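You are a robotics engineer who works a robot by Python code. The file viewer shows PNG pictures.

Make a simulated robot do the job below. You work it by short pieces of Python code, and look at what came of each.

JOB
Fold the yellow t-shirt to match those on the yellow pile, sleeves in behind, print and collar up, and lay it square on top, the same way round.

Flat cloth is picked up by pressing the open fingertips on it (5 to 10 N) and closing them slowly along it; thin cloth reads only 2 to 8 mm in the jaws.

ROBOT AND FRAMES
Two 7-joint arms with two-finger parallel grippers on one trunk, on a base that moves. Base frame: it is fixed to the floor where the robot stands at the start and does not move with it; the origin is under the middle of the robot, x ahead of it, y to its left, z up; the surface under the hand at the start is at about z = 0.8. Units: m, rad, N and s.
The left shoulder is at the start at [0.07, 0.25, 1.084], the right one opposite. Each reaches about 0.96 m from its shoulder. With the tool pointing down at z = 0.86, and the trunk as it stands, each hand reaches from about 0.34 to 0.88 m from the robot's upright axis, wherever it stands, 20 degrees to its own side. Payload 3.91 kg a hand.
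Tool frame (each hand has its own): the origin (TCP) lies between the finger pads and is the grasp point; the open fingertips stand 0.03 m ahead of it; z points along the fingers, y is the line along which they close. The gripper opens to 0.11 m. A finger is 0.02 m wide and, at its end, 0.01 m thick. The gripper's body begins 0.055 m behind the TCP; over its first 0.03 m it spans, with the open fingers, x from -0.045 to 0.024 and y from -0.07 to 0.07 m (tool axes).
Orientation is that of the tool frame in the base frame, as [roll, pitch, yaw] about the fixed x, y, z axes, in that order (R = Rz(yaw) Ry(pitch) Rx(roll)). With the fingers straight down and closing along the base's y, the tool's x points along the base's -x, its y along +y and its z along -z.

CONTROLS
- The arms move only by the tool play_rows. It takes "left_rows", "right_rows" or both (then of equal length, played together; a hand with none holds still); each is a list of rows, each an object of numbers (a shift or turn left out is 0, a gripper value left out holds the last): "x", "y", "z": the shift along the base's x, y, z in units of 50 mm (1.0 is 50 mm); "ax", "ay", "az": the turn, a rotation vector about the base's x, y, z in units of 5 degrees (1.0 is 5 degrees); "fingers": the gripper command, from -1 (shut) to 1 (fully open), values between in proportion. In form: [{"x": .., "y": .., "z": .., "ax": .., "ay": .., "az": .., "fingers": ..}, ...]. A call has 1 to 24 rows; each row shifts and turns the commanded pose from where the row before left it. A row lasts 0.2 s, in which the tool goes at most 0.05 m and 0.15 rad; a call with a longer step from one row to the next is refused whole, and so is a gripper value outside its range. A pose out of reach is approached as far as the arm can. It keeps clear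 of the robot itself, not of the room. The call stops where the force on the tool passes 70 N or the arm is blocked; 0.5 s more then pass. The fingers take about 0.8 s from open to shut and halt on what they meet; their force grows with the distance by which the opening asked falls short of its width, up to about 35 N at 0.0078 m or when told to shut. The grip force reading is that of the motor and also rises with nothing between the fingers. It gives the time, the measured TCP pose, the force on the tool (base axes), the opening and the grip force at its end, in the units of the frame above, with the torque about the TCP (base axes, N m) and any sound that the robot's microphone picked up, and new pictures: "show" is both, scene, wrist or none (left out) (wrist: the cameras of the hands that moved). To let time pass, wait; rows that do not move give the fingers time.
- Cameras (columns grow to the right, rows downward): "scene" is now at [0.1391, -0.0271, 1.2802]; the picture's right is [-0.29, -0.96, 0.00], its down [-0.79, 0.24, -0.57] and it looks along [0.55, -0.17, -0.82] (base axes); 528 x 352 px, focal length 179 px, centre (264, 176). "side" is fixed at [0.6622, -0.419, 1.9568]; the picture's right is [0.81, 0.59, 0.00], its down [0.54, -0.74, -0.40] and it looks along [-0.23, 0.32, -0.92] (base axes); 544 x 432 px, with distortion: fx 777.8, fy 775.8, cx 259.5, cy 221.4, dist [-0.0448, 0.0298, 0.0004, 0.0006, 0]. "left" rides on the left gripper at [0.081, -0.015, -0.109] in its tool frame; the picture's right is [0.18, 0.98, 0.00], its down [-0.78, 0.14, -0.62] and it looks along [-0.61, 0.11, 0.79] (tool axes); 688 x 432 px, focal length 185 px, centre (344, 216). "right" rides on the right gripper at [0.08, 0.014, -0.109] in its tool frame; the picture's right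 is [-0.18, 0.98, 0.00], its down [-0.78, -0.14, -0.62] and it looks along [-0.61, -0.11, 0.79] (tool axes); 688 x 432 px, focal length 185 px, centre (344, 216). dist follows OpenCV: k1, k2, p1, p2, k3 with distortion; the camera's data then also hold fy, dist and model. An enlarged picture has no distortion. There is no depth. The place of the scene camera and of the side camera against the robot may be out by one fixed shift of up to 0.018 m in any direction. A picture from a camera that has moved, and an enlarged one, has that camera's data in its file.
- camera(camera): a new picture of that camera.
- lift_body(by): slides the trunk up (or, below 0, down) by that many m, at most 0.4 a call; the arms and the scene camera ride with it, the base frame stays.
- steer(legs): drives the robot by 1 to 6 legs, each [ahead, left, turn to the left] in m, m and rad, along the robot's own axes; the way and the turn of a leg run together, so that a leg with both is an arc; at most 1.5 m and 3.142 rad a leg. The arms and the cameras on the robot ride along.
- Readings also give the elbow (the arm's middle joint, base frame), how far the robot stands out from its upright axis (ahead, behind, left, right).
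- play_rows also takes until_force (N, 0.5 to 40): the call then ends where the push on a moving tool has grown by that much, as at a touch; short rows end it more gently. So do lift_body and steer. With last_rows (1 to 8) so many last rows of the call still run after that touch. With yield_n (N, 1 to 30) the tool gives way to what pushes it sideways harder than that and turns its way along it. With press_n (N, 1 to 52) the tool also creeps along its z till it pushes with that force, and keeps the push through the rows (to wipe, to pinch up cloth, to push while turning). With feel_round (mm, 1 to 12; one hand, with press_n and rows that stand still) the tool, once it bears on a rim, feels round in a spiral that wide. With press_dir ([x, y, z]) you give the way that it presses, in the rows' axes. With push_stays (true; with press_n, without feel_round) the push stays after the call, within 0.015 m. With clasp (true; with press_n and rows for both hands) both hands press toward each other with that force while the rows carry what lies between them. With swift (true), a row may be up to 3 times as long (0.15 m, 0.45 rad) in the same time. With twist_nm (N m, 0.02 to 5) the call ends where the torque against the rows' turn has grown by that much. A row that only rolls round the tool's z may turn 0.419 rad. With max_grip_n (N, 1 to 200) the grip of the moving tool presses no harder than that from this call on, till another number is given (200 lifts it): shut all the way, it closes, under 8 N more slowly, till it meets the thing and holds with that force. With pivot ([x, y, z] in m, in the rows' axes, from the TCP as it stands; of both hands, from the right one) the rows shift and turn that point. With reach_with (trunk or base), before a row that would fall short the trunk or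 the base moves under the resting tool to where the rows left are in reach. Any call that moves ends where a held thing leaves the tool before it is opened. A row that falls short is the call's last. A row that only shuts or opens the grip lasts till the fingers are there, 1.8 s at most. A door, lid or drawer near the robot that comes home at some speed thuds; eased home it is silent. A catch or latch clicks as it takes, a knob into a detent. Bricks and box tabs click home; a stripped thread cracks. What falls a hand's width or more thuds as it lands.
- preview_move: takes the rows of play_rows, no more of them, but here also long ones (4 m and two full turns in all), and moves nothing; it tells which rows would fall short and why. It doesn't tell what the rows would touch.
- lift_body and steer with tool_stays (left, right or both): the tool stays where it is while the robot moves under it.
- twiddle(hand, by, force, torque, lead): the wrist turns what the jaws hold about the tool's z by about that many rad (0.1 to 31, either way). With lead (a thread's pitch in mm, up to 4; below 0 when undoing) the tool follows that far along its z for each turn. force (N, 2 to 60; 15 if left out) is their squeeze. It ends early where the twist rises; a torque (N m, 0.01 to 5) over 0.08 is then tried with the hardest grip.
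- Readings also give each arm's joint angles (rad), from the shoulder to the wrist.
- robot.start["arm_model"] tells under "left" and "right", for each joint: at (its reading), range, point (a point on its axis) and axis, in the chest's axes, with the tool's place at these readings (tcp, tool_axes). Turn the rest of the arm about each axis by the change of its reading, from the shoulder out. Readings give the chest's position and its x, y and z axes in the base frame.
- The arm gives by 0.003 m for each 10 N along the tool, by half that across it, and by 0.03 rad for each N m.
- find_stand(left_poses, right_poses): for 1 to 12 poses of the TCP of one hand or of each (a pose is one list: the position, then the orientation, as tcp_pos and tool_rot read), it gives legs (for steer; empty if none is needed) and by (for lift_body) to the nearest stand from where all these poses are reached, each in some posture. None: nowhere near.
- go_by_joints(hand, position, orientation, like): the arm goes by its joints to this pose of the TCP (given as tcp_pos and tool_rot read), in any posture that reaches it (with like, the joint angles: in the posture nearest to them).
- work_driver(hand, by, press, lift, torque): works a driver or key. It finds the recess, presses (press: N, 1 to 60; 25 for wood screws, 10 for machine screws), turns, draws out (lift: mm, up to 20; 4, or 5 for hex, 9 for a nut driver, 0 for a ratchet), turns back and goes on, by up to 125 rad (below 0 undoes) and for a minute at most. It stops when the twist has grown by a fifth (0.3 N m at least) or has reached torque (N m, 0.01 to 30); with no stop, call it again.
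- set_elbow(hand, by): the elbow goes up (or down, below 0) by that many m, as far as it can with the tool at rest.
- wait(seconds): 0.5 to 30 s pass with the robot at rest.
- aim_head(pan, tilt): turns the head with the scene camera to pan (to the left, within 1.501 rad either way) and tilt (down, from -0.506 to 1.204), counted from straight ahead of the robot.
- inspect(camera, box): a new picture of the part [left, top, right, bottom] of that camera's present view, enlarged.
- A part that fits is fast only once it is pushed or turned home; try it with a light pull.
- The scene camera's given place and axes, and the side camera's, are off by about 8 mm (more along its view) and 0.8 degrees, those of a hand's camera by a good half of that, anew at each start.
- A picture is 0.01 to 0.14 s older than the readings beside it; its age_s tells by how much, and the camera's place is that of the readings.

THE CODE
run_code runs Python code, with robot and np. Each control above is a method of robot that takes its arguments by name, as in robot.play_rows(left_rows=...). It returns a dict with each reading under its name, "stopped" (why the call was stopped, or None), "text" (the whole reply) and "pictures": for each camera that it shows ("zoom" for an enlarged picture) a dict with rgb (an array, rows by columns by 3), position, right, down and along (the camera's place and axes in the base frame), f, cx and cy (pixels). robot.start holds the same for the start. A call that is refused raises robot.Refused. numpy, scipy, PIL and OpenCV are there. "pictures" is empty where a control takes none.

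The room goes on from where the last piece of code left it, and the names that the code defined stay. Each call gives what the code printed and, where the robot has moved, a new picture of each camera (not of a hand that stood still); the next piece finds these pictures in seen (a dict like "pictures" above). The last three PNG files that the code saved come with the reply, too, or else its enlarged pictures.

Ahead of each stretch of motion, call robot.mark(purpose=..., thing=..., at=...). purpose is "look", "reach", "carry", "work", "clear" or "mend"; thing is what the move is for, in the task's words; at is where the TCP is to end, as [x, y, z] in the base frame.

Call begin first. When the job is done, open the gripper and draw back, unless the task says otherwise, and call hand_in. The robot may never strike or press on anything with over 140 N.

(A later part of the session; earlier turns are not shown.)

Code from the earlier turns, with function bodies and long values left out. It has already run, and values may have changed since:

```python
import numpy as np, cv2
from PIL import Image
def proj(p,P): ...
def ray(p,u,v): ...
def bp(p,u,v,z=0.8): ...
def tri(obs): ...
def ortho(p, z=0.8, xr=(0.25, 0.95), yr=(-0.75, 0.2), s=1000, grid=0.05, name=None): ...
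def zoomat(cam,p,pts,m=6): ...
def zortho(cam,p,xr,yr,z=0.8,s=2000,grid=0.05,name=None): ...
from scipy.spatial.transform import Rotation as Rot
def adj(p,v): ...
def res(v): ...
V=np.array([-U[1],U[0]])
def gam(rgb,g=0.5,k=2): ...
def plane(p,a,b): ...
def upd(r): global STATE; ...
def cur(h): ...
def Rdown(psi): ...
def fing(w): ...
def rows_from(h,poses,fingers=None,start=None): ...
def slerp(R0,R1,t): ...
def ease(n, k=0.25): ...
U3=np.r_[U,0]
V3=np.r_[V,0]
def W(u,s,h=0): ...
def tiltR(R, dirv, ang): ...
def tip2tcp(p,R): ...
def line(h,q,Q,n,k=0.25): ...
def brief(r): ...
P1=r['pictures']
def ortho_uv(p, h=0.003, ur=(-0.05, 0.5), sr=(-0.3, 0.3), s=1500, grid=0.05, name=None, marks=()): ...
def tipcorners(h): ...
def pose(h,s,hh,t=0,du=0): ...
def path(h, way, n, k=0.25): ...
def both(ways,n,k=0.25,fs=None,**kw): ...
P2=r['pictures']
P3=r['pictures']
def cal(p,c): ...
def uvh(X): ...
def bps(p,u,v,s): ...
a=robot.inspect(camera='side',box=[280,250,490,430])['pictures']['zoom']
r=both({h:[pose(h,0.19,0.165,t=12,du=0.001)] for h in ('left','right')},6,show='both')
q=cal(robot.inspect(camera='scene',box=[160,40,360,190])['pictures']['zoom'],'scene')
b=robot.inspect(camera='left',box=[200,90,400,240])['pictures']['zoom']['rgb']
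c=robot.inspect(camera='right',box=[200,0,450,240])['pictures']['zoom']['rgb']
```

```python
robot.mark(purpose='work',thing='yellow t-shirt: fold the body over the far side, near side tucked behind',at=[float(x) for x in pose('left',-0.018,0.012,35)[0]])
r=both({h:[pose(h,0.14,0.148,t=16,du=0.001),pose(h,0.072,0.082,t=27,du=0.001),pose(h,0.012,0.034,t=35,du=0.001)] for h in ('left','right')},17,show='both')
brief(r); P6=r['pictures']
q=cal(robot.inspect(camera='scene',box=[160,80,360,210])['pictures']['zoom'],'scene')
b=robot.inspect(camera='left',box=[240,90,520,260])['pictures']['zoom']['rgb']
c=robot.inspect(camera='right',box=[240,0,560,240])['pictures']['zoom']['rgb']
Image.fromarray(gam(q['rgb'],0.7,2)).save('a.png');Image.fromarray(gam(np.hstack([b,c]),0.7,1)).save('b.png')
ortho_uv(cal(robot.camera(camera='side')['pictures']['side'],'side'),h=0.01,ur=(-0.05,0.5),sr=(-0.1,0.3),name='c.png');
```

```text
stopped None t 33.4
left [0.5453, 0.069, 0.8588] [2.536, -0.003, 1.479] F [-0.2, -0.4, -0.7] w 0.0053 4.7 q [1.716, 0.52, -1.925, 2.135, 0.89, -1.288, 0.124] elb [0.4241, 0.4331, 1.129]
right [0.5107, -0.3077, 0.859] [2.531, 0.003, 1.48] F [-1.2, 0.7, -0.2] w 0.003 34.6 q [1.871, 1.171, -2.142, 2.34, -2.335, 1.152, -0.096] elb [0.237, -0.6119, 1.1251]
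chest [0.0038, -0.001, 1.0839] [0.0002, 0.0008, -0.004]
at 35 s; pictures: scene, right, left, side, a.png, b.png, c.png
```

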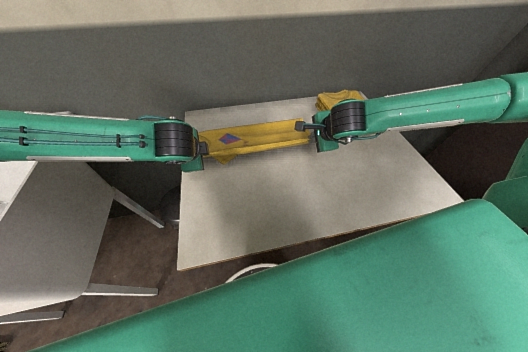

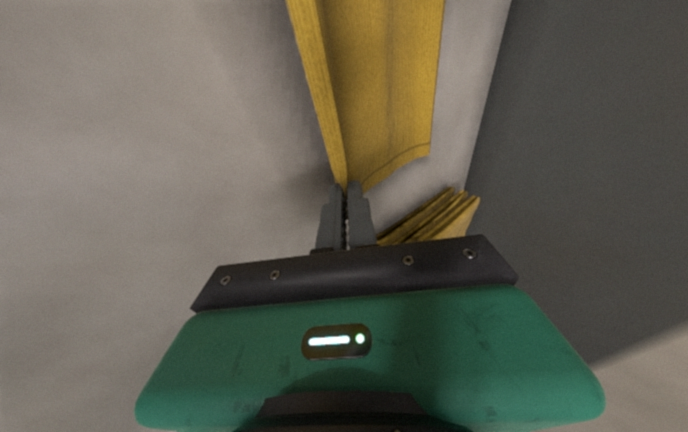

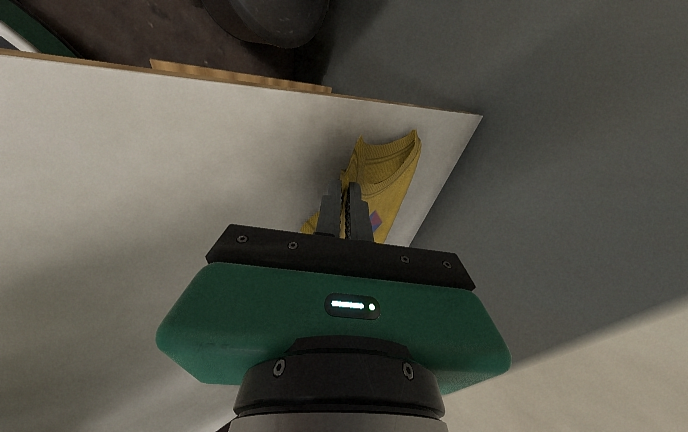

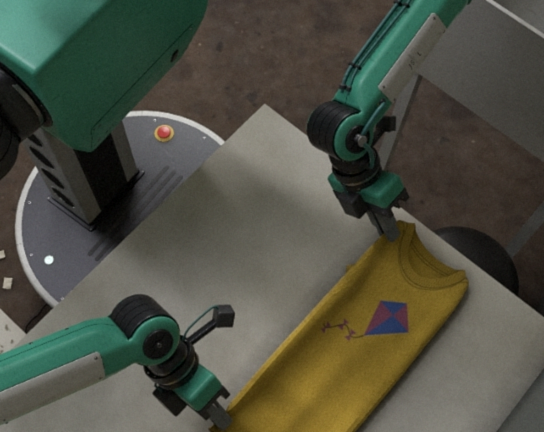

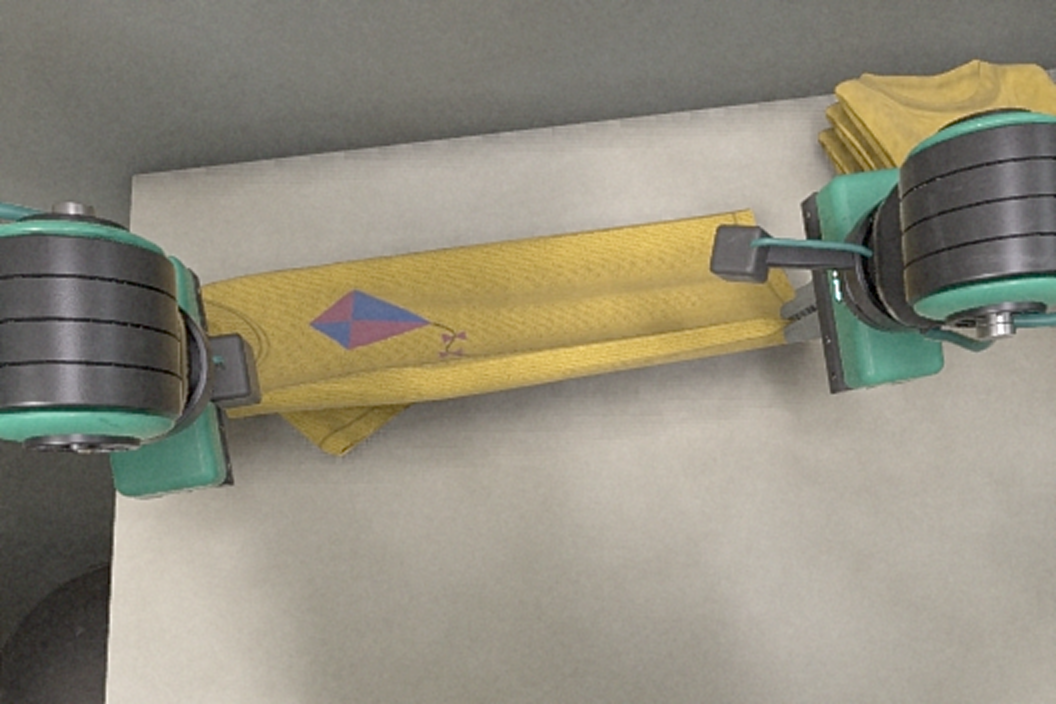

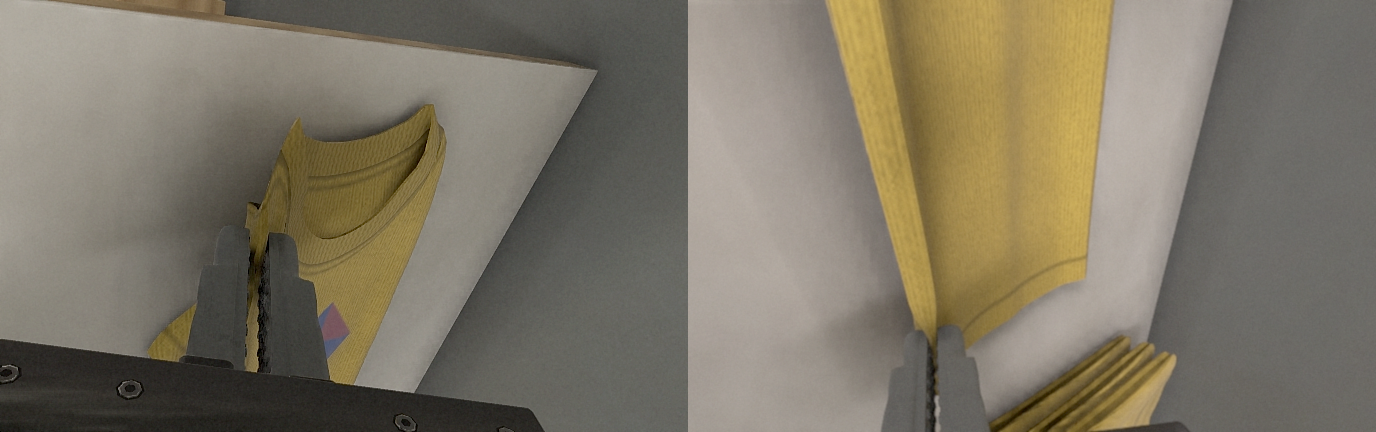

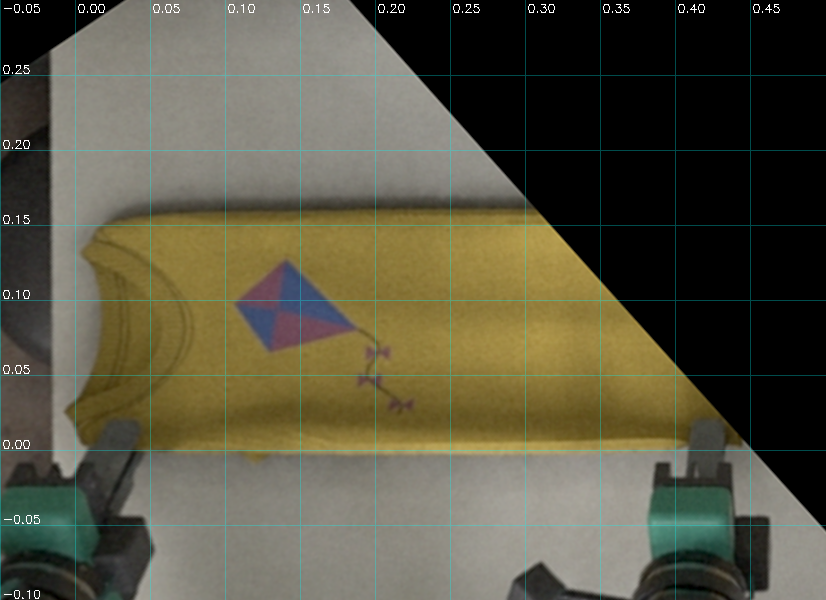

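```python
r=both({h:[pose(h,-0.007,0.014,t=38,du=0.001)] for h in ('left','right')},5,show='both')
brief(r); P7=r['pictures']
b=robot.inspect(camera='left',box=[240,90,520,260])['pictures']['zoom']['rgb']
c=robot.inspect(camera='right',box=[240,0,560,240])['pictures']['zoom']['rgb']
Image.fromarray(gam(np.hstack([b,c]),0.7,1)).save('b.png')
ortho_uv(cal(robot.camera(camera='side')['pictures']['side'],'side'),h=0.01,ur=(-0.05,0.5),sr=(-0.1,0.3),name='c.png');
```

```text
stopped None t 36.1
left [0.5252, 0.0691, 0.8377] [2.477, 0.004, 1.482] F [-0.5, -0.3, -0.6] w 0.0053 4.3 q [1.665, 0.515, -1.958, 2.197, 0.744, -1.333, 0.23] elb [0.426, 0.431, 1.1091]
right [0.4916, -0.3068, 0.8386] [2.479, 0.004, 1.482] F [-1.1, 0.8, -0.1] w 0.003 35.0 q [1.761, 1.204, -2.117, 2.396, -2.505, 1.173, -0.026] elb [0.2282, -0.617, 1.103]
chest [0.0038, -0.0012, 1.0823] [0.0002, 0.0008, -0.004]
at 37 s; pictures: scene, right, left, side, b.png, c.png
```

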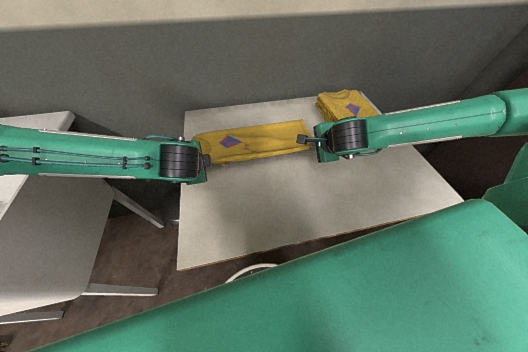

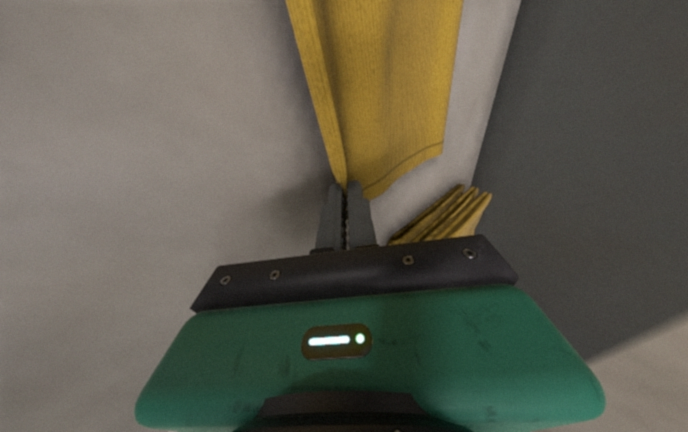

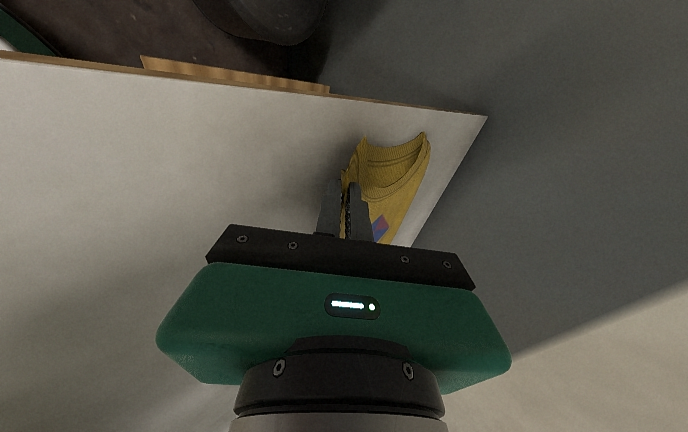

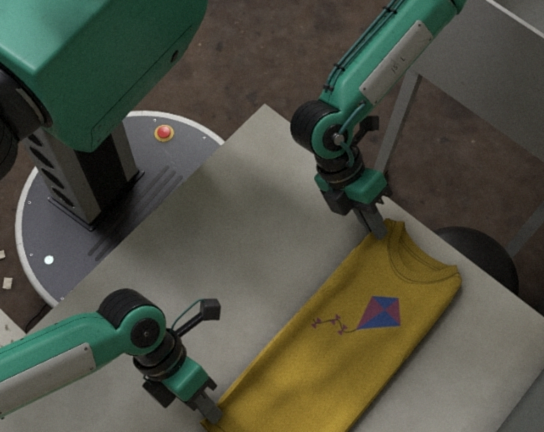

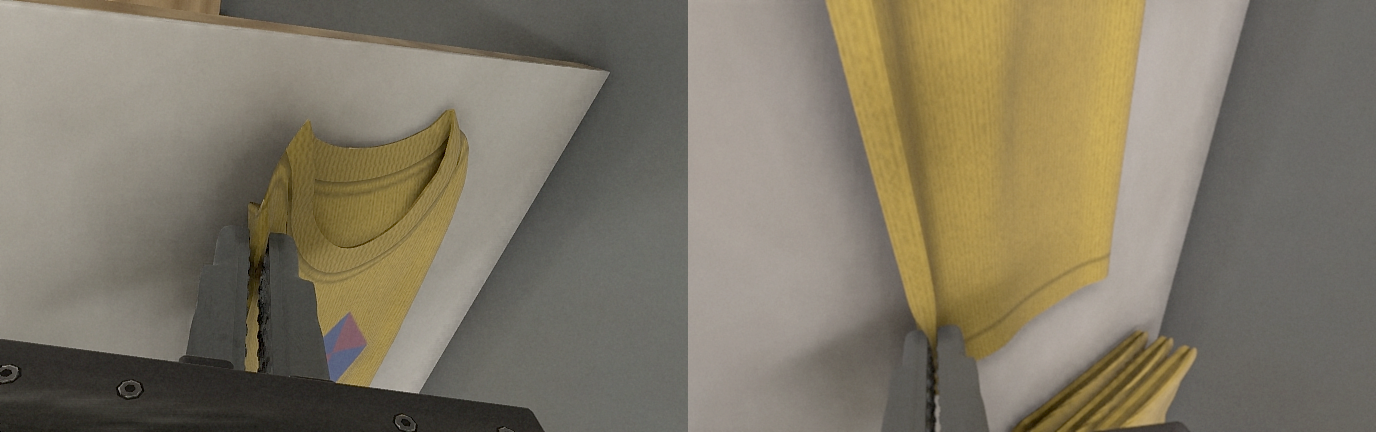

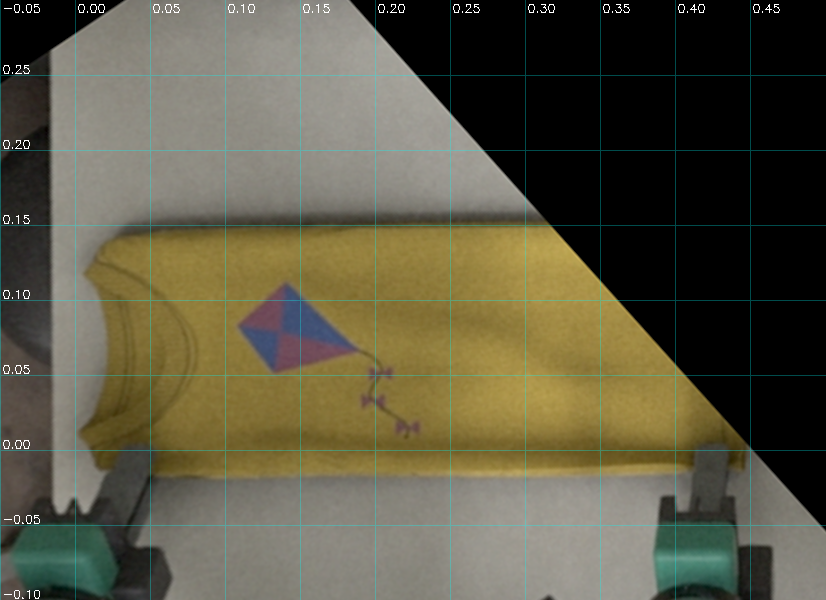

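```python
kw={}
for h,s in (('left',-0.014),('right',-0.011)):
    kw[h+'_rows']=rows_from(h,line(h,*pose(h,s,0.014,t=38,du=0.001),2))
r=upd(robot.play_rows(**kw))
robot.mark(purpose='clear',thing='yellow t-shirt: let go of the near fold',at=[float(x) for x in pose('left',-0.07,0.09,20)[0]])
kw={}
for h,s in (('left',-0.014),('right',-0.011)):
    ps=path(h,[pose(h,s-0.022,0.034,t=38,du=0.001),pose(h,s-0.05,0.09,t=20,du=0.001)],7)
    kw[h+'_rows']=[{'fingers':fing(0.018)}]+rows_from(h,ps,[fing(w) for w in (0.018,0.022,0.028,0.034,0.04,0.045,0.045)])
r=upd(robot.play_rows(show='both',**kw)); brief(r); P8=r['pictures']
q=cal(robot.inspect(camera='scene',box=[160,80,360,210])['pictures']['zoom'],'scene')
b=robot.inspect(camera='left',box=[240,90,520,260])['pictures']['zoom']['rgb']
c=robot.inspect(camera='right',box=[240,0,560,240])['pictures']['zoom']['rgb']
Image.fromarray(gam(q['rgb'],0.7,2)).save('a.png');Image.fromarray(gam(np.hstack([b,c]),0.7,1)).save('b.png')
ortho_uv(cal(robot.camera(camera='side')['pictures']['side'],'side'),h=0.01,ur=(-0.05,0.5),sr=(-0.1,0.3),name='c.png');
```

```text
stopped None t 41.2
left [0.4761, 0.074, 0.918] [2.793, 0.0, 1.484] F [-0.6, 0.1, -0.4] w 0.0454 0.0 q [1.827, 0.555, -1.794, 2.224, 1.335, -1.374, 0.044] elb [0.4101, 0.444, 1.169]
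right [0.4458, -0.3028, 0.9187] [2.794, 0.002, 1.478] F [-0.8, -0.1, -0.2] w 0.0452 0.0 q [2.005, 1.239, -1.998, 2.417, -1.831, 1.353, -0.278] elb [0.2069, -0.6221, 1.139]
chest [0.0034, -0.0012, 1.0842] [0.0002, 0.0008, -0.004]
at 41 s; pictures: scene, right, left, side, a.png, b.png, c.png
```

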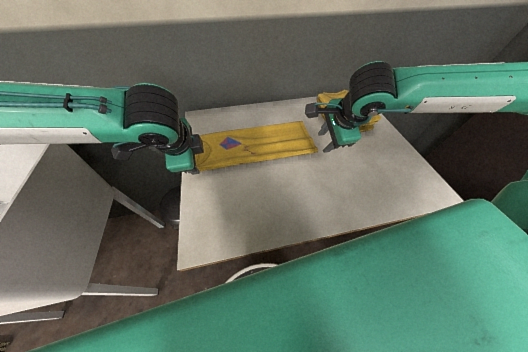

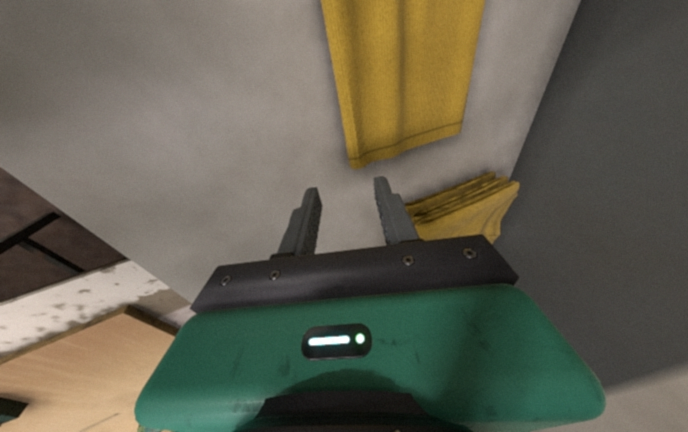

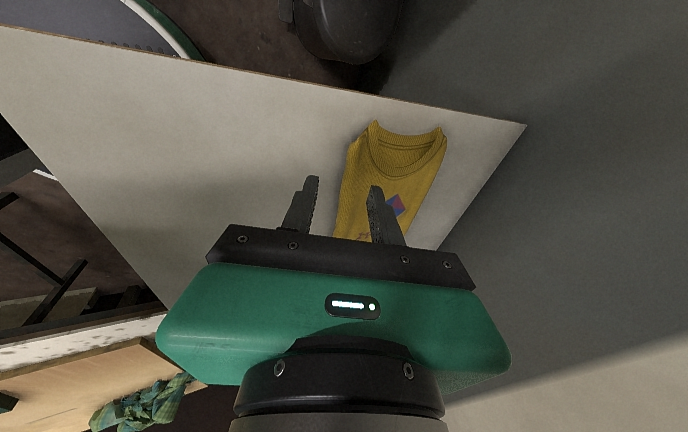

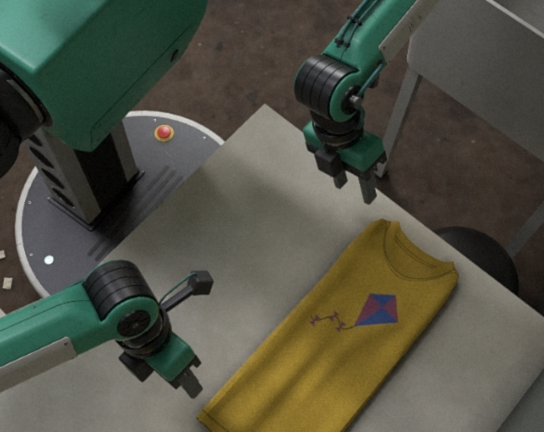

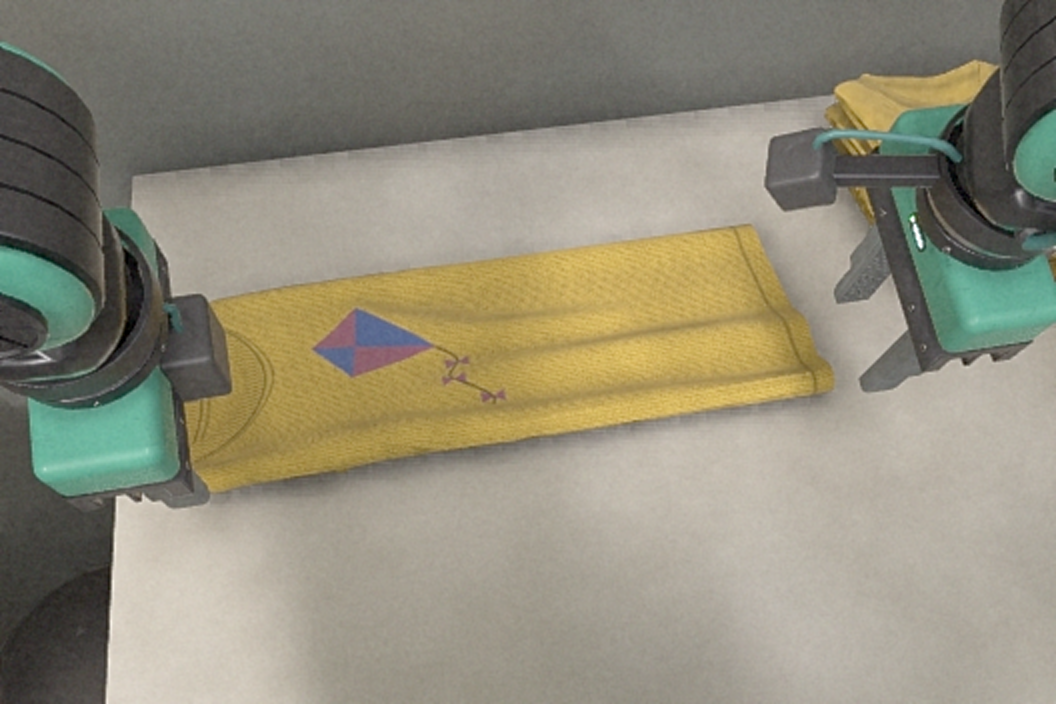

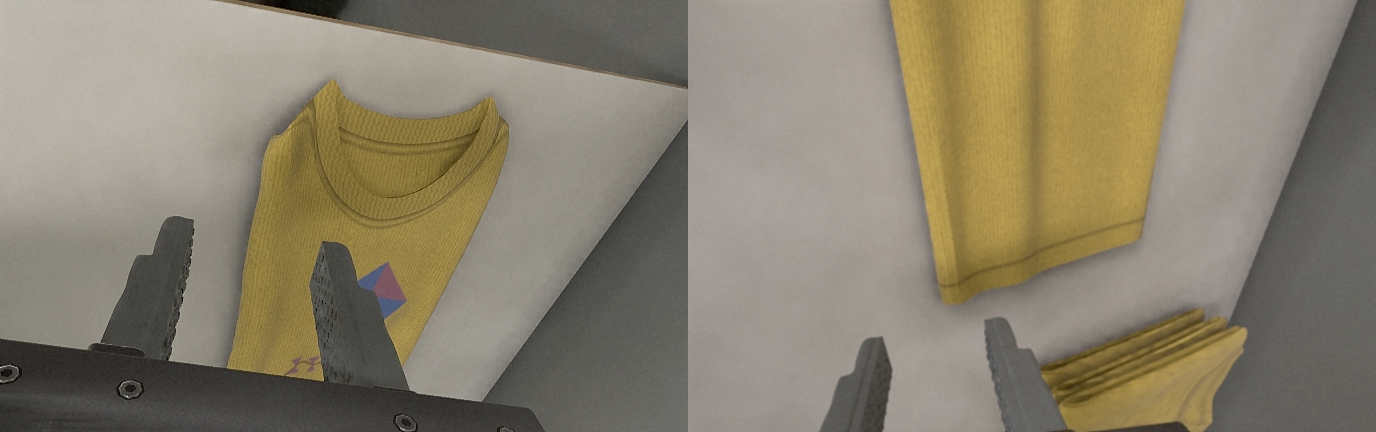

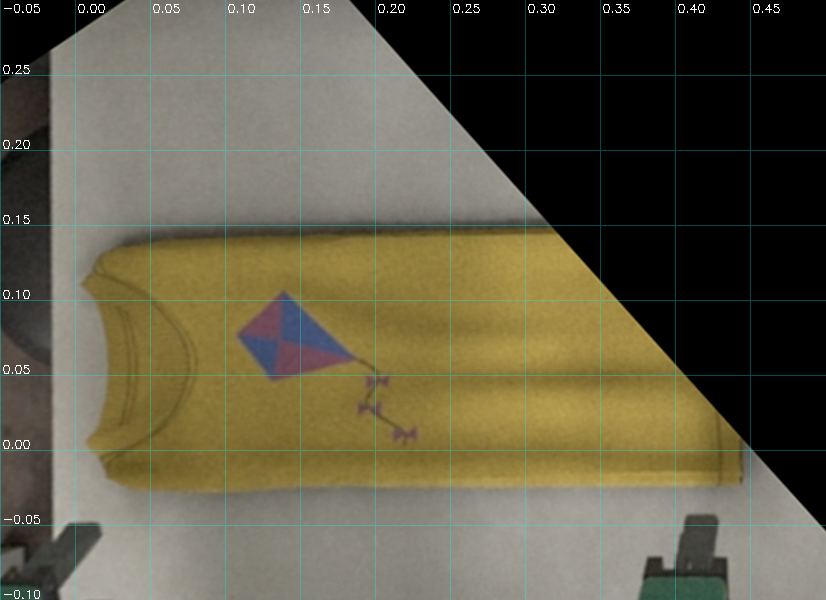

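```python
print('wood a',tri([(P1['left'],335,92),(P6['left'],151,60),(P7['left'],141,56)]))
print('wood b',tri([(P1['left'],467,118),(P6['left'],331,86),(P7['left'],329,85)]))
zs=robot.inspect(camera='side',box=[0,60,290,330])['pictures']['zoom']; zs=cal(zs,'side')
print('column foot',[np.round(bp(zs,a/2,b/2,0.27),3) for a,b in [(373,548),(542,359),(236,444)]])
print('chest corner',tri([(P3['left'],181,212),(P2['left'],92,275)]))
i1=ortho_uv(q,h=0.012,ur=(-0.05,0.5),sr=(-0.08,0.2))
i2=ortho_uv(P8['right'],h=0.012,ur=(-0.05,0.5),sr=(-0.08,0.2))
i3=ortho_uv(P8['left'],h=0.012,ur=(-0.05,0.5),sr=(-0.08,0.2))
Image.fromarray(np.vstack([i1,i2,i3])).save('a.png')
psiV=np.arctan2(V[1],V[0])
def grasp2(h,u,s,hh,lean):
    R=Rdown(psiV+np.pi) if h=='left' else Rdown(psiV)
    R=tiltR(R,V3 if h=='left' else -V3,np.radians(lean))
    return tip2tcp(W(u,s,hh),R),R
for lean in (0,4,8,12):
    kw={h+'_rows':rows_from(h,[grasp2(h,0.233+du,s,0.08,lean) for du in ((-0.12 if h=='left' else 0.12),0)]+[grasp2(h,0.233,s,0.0,lean),grasp2(h,0.233,s,0.2,lean)]) for h,s in (('left',-0.007),('right',0.128))}
    print(lean,robot.preview_move(**kw)['text'])
```

```text
wood a (array([0.43117959, 0.10651673, 0.26678132]), [array([0.8, 0. ]), array([-0.1,  0. ]), array([-1.6, -0.1])])
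wood b (array([0.78897276, 0.09161015, 0.42691653]), [array([1.6, 0.5]), array([-1.7,  0. ]), array([ 0.2, -0.4])])
column foot [array([-0.055, -0.093,  0.27 ]), array([-0.056,  0.099,  0.27 ]), array([-0.191, -0.091,  0.27 ])]
chest corner (array([ 0.01494376, -0.22075618,  0.82125455]), [array([-6. , -4.8]), array([11.1,  5.8])])
0 every row is in reach
4 every row is in reach
8 every row is in reach
12 every row is in reach
at 41 s; pictures: scene, side, a.png
```

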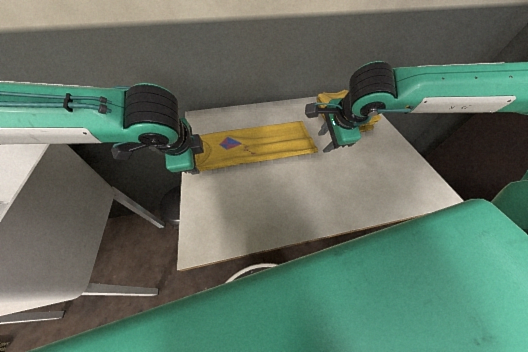

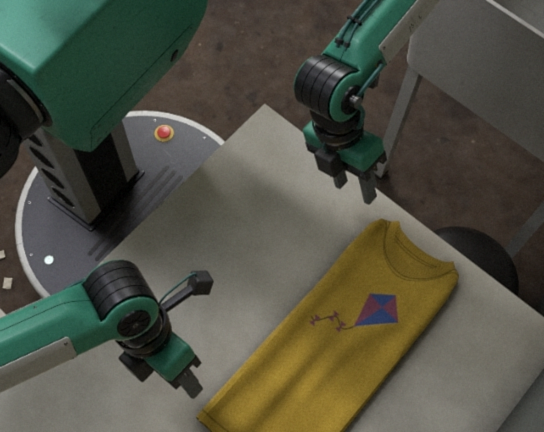

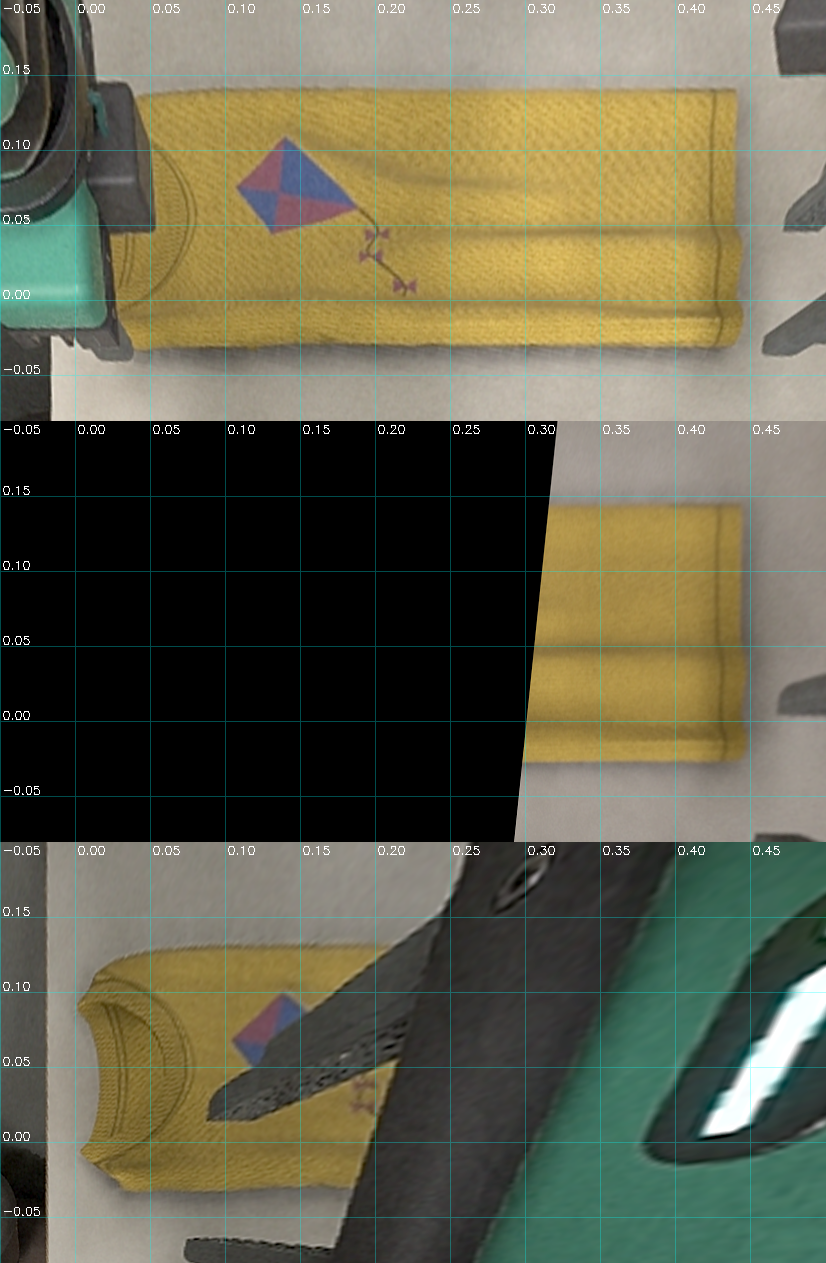

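```python
ims=[cv2.resize(gam(P['left']['rgb'][y0:y0+110,x0:x0+260],0.6,1),None,fx=4,fy=4,interpolation=cv2.INTER_CUBIC) for P,x0,y0 in ((P1,230,30),(P8,130,0))]
Image.fromarray(np.vstack(ims)).save('a.png')
pc=np.radians(-4.5); CP=np.array([np.cos(pc),np.sin(pc),0]); LP=np.array([-CP[1],CP[0],0]); FP=np.array([0.542,-0.519,0.847])
HS=0.0675
def pilepose(h,a,hh,t,lean=0,dl=0,hs=None):
    hs=HS if hs is None else hs
    sg=1 if h=='left' else -1
    R=Rdown(pc+sg*np.pi/2); R=tiltR(R,-sg*LP,np.radians(lean)); R=tiltR(R,CP,np.radians(t))
    return tip2tcp(FP+a*CP+(sg*hs+dl)*LP+[0,0,hh],R),R
def inv_base(p,R,b,lift):
    Rb=Rot.from_euler('z',b[2]).as_matrix(); return Rb.T@(p-[b[0],b[1],0])-[0,0,lift],Rb.T@R
for b,lift,lean in [((0.07,-0.03,np.radians(-30)),0.12,0),((0.07,-0.03,np.radians(-30)),0.12,5),((0.05,-0.02,np.radians(-30)),0.12,4),((0.07,-0.03,np.radians(-35)),0.1,4)]:
    kw={}
    for h,s in (('left',-0.007),('right',0.128)):
        ps=[grasp2(h,0.233+du,s,0.08,lean) for du in ((-0.12 if h=='left' else 0.12),0)]+[grasp2(h,0.233,s,0.0,lean),grasp2(h,0.233,s,0.29-lift,lean)]
        pa=ps[-1]; pb=inv_base(*pilepose(h,0.22,0.24,30,lean),b,lift)
        ps+=[(pa[0]+(pb[0]-pa[0])*f,slerp(pa[1],pb[1],f)) for f in (0.25,0.5,0.75,1)]
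        ps+=[inv_base(*pilepose(h,a,hh,t,lean),b,lift) for a,hh,t in [(0.22,0.2,30),(0.12,0.14,35),(0.018,0.02,38),(-0.04,0.09,25)]]
        kw[h+'_rows']=rows_from(h,ps)
    print(b,lift,lean,robot.preview_move(**kw)['text'])
```

```text
(0.07, -0.03, np.float64(-0.5235987755982988)) 0.12 0 every row is in reach
(0.07, -0.03, np.float64(-0.5235987755982988)) 0.12 5 every row is in reach
(0.05, -0.02, np.float64(-0.5235987755982988)) 0.12 4 every row is in reach
(0.07, -0.03, np.float64(-0.6108652381980153)) 0.1 4 every row is in reach
at 41 s; pictures: scene, side, a.png
```

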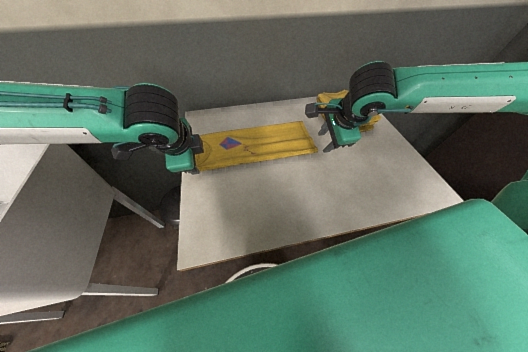

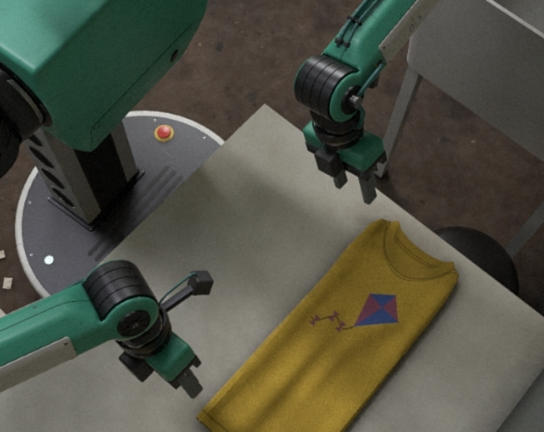

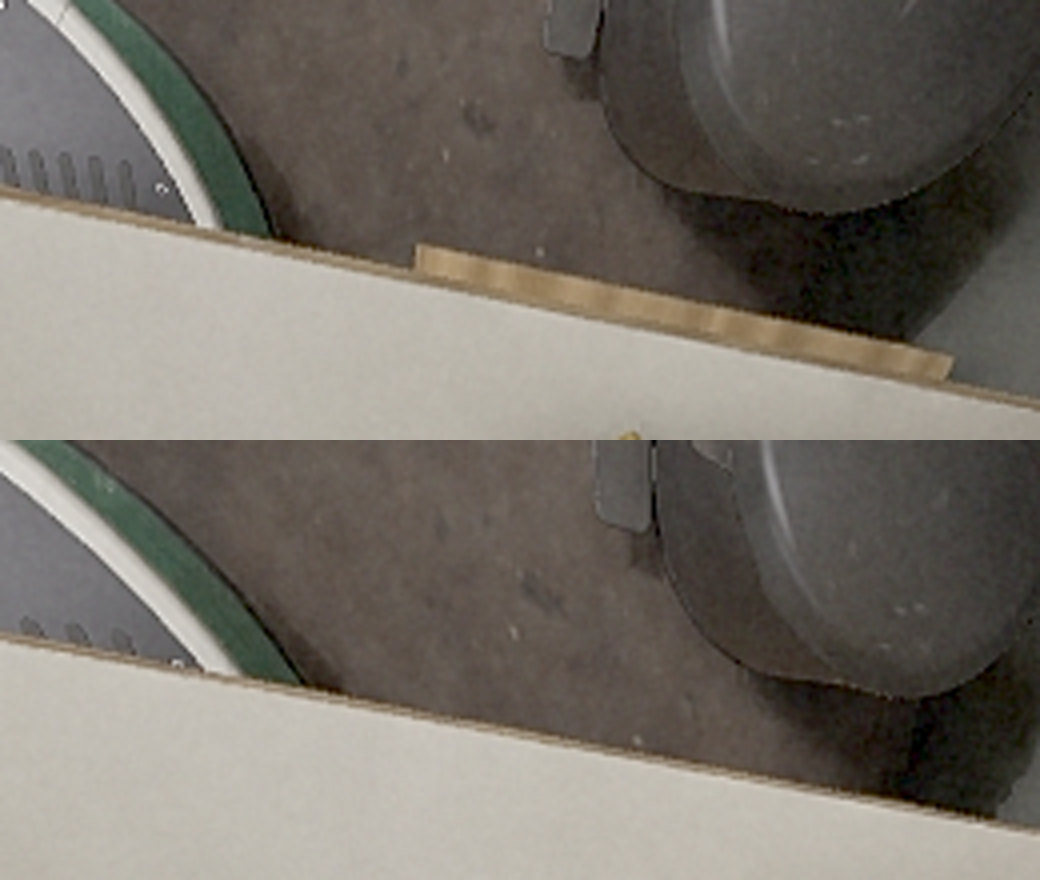

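```python
from scipy.spatial.distance import cdist
UM=0.233; SL,SR=-0.008,0.127; LEAN=3; W2=0.05
def hull(p,R):
    pts=[]
    for z in (-0.06,-0.1,-0.14):
        for x in np.linspace(-0.05,0.03,5):
            for y in np.linspace(-0.095,0.095,11): pts.append([x,y,z])
    for x in (0.05,0.08,0.105):
        for y in (-0.035,0,0.035): pts.append([x,y,-0.12])
    return p+np.array(pts)@R.T
n=17; e=ease(n,0.3); PS={}
for h,s in (('left',SL),('right',SR)):
    p0,R0=cur(h); p1,Rg=grasp2(h,UM,s,0.045,LEAN); d=p1-p0; ps=[]
    for t in e:
        tr=min(1,t/0.88); tu=t**1.6; ts=1-(1-t)**1.8; tz=t**3
        ps.append((p0+(d@U3)*tu*U3+(d@V3)*ts*V3+np.array([0,0,d[2]*tz]),slerp(R0,Rg,tr)))
    PS[h]=ps
print([round(cdist(hull(*a),hull(*b)).min(),3) for a,b in zip(PS['left'],PS['right'])])
kw={h+'_rows':rows_from(h,PS[h],[fing(W2)]*n) for h in PS}
print(max(np.linalg.norm([x['ax'],x['ay'],x['az']])*np.radians(5) for k in kw for x in kw[k]))
pv=robot.preview_move(**kw)['text']; print(pv)
if pv.startswith('every'):
    robot.mark(purpose='reach',thing='yellow t-shirt, both side edges at half length',at=[float(x) for x in grasp2('left',UM,SL,0.003,LEAN)[0]])
    r=upd(robot.play_rows(show='both',**kw)); brief(r); P9=r['pictures']
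    ims=[ortho_uv(P9[h],h=0.012,ur=(-0.02,0.48),sr=(-0.08,0.2),s=1800,marks=tipcorners(h)) for h in ('left','right')]
    Image.fromarray(np.vstack(ims)).save('a.png')
```

```text
[np.float64(0.219), np.float64(0.212), np.float64(0.201), np.float64(0.188), np.float64(0.176), np.float64(0.147), np.float64(0.12), np.float64(0.099), np.float64(0.071), np.float64(0.04), np.float64(0.027), np.float64(0.024), np.float64(0.033), np.float64(0.042), np.float64(0.044), np.float64(0.045), np.float64(0.045)]
0.13699040677331065
every row is in reach
stopped None t 45.0
left [0.5241, -0.1159, 0.8744] [3.135, 0.054, 3.051] F [0.1, -0.1, 0.1] w 0.0505 0.0 q [1.648, 0.051, -1.698, 1.578, 1.588, -1.445, 1.435] elb [0.4699, 0.2501, 1.1111]
right [0.6616, -0.1274, 0.8742] [3.141, 0.051, -0.089] F [0.1, -0.2, 0.0] w 0.0502 0.0 q [1.745, 0.45, -1.887, 1.426, -1.339, 1.384, 1.012] elb [0.4342, -0.4071, 1.141]
chest [0.005, -0.0011, 1.0829] [0.0002, 0.0008, -0.004]
at 45 s; pictures: scene, right, left, side, a.png
```

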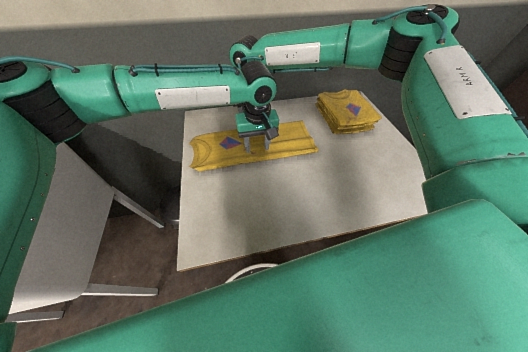

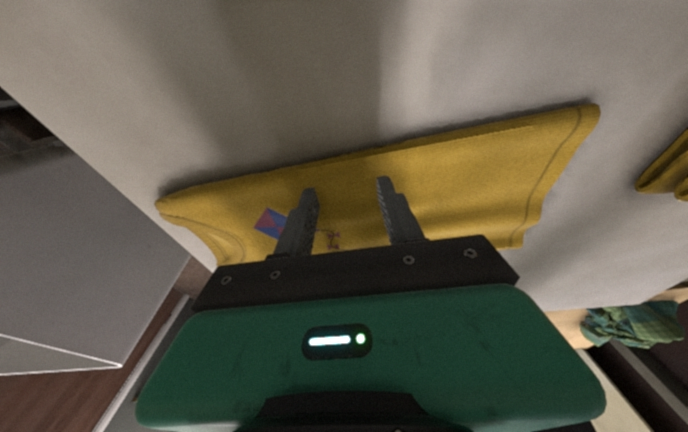

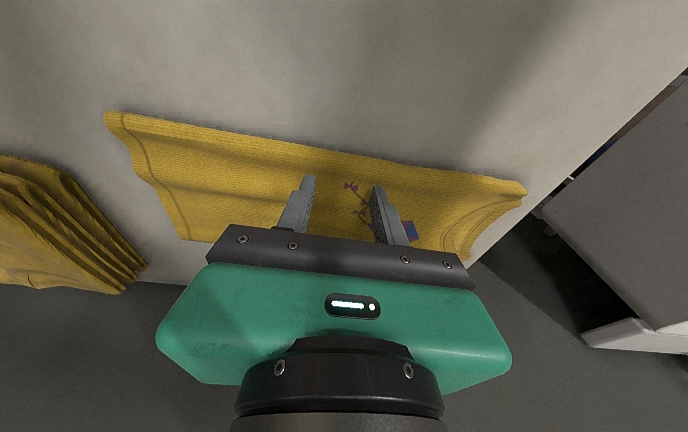

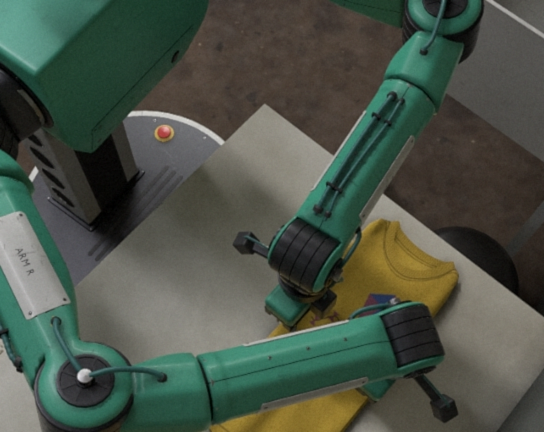

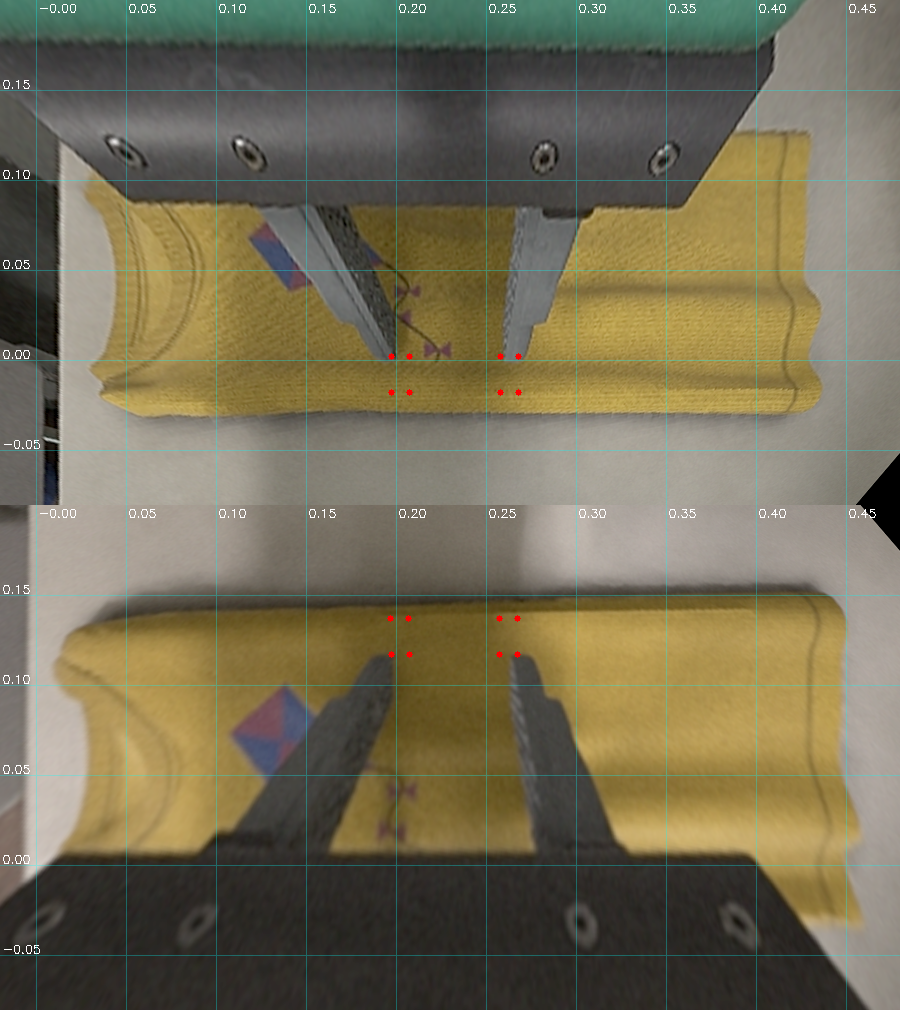

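```python
kw={h+'_rows':rows_from(h,line(h,*grasp2(h,UM,s,0.007,LEAN),4)) for h,s in (('left',SL),('right',SR+0.001))}
r=upd(robot.play_rows(**kw)); brief(r)
r=upd(robot.play_rows(left_rows=[{}]*5,right_rows=[{}]*5,press_n=8,show='wrist')); brief(r)
ims=[robot.inspect(camera=h,box=[244,120,444,245])['pictures']['zoom']['rgb'] for h in ('left','right')]
Image.fromarray(gam(np.hstack(ims),0.7,1)).save('b.png')
```

```text
stopped None t 46.2
left [0.525, -0.1155, 0.8366] [-3.14, 0.052, 3.051] F [0.0, -0.1, 0.2] w 0.0505 0.0 q [1.6, 0.047, -1.745, 1.569, 1.545, -1.388, 1.436] elb [0.4702, 0.249, 1.0929]
right [0.6625, -0.1283, 0.8372] [3.141, 0.053, -0.087] F [-0.5, 0.0, 1.2] w 0.0502 0.1 q [1.691, 0.442, -1.904, 1.412, -1.372, 1.337, 1.007] elb [0.438, -0.404, 1.1221]
chest [0.0051, -0.0009, 1.0839] [0.0002, 0.0008, -0.004]
stopped None t 47.4
left [0.5247, -0.1158, 0.8321] [-3.14, 0.054, 3.053] F [0.8, -0.2, 7.1] w 0.0503 0.1 q [1.592, 0.045, -1.751, 1.564, 1.536, -1.382, 1.435] elb [0.4701, 0.2489, 1.0889]
right [0.6622, -0.1284, 0.833] [3.141, 0.049, -0.087] F [-0.8, -0.4, 9.5] w 0.0502 0.0 q [1.682, 0.442, -1.906, 1.408, -1.379, 1.33, 1.007] elb [0.4379, -0.4039, 1.1191]
chest [0.0037, -0.0008, 1.0841] [0.0002, 0.0008, -0.004]
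at 47 s; pictures: scene, right, left, side, b.png
```

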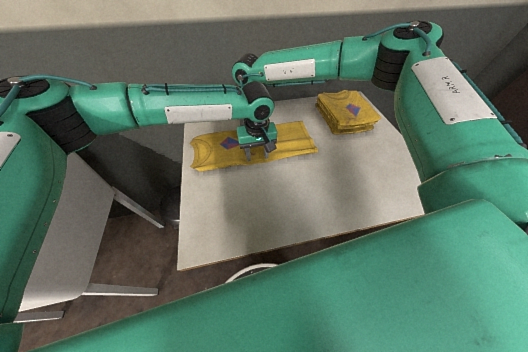

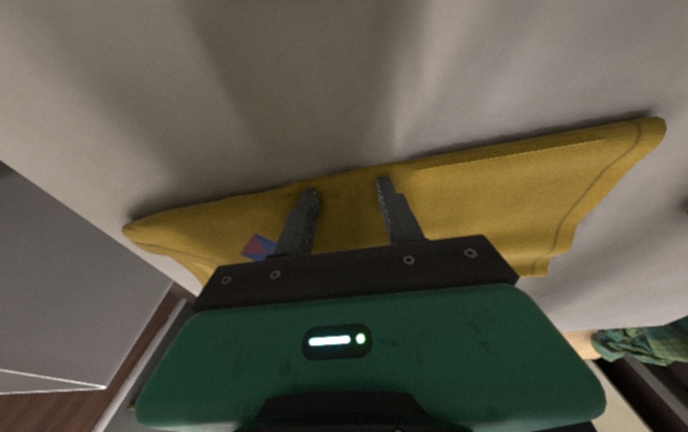

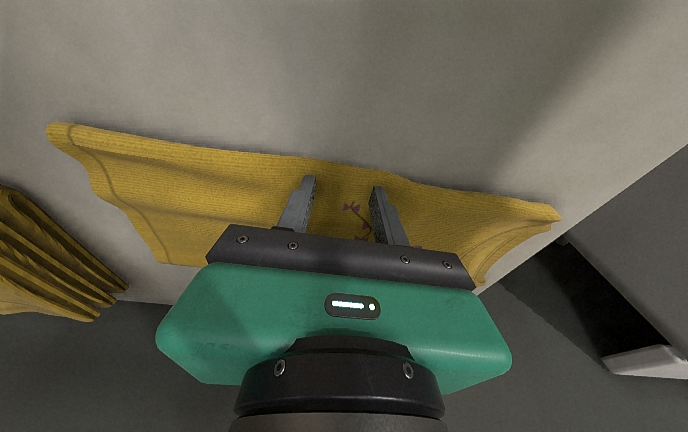

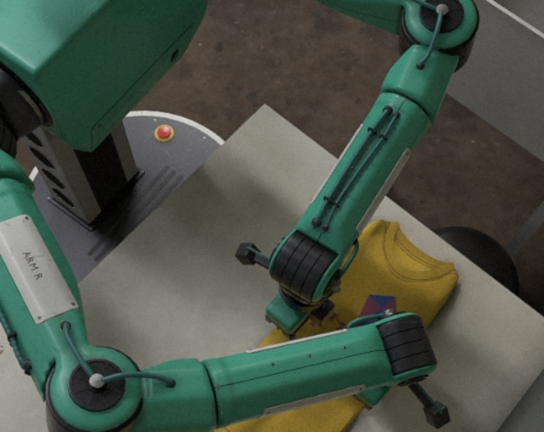

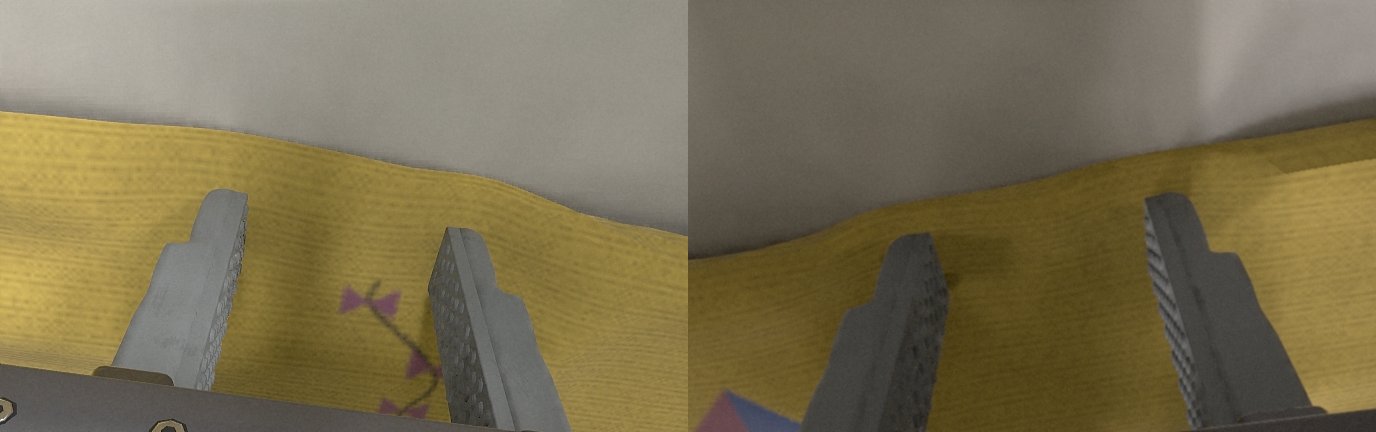

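```python
robot.mark(purpose='work',thing='yellow t-shirt: pinch up the half-length fold',at=[0.525,-0.116,0.832])
rows=[{'fingers':fing(w)} for w in (0.044,0.037,0.030,0.023,0.016)]+[{'fingers':-1}]+[{}]*2
r=upd(robot.play_rows(left_rows=rows,right_rows=rows,press_n=8,show='both')); brief(r)
ims=[robot.inspect(camera=h,box=[244,120,444,245])['pictures']['zoom']['rgb'] for h in ('left','right')]
Image.fromarray(gam(np.hstack(ims),0.6,1)).save('b.png')
Image.fromarray(gam(robot.inspect(camera='scene',box=[180,100,330,190])['pictures']['zoom']['rgb'],0.7,2)).save('a.png')
```

```text
stopped None t 55.0
left [0.5244, -0.1154, 0.8322] [-3.133, 0.054, 3.051] F [0.1, -0.6, 8.2] w 0.008 11.4 q [1.588, 0.049, -1.747, 1.567, 1.534, -1.379, 1.435] elb [0.47, 0.2501, 1.0878]
right [0.6627, -0.1279, 0.8331] [-3.137, 0.051, -0.086] F [-0.6, 1.0, 7.9] w 0.0078 8.1 q [1.681, 0.442, -1.902, 1.405, -1.377, 1.328, 1.002] elb [0.4379, -0.4039, 1.1191]
chest [0.0036, -0.0007, 1.084] [0.0002, 0.0008, -0.004]
at 55 s; pictures: scene, right, left, side, b.png, a.png
```

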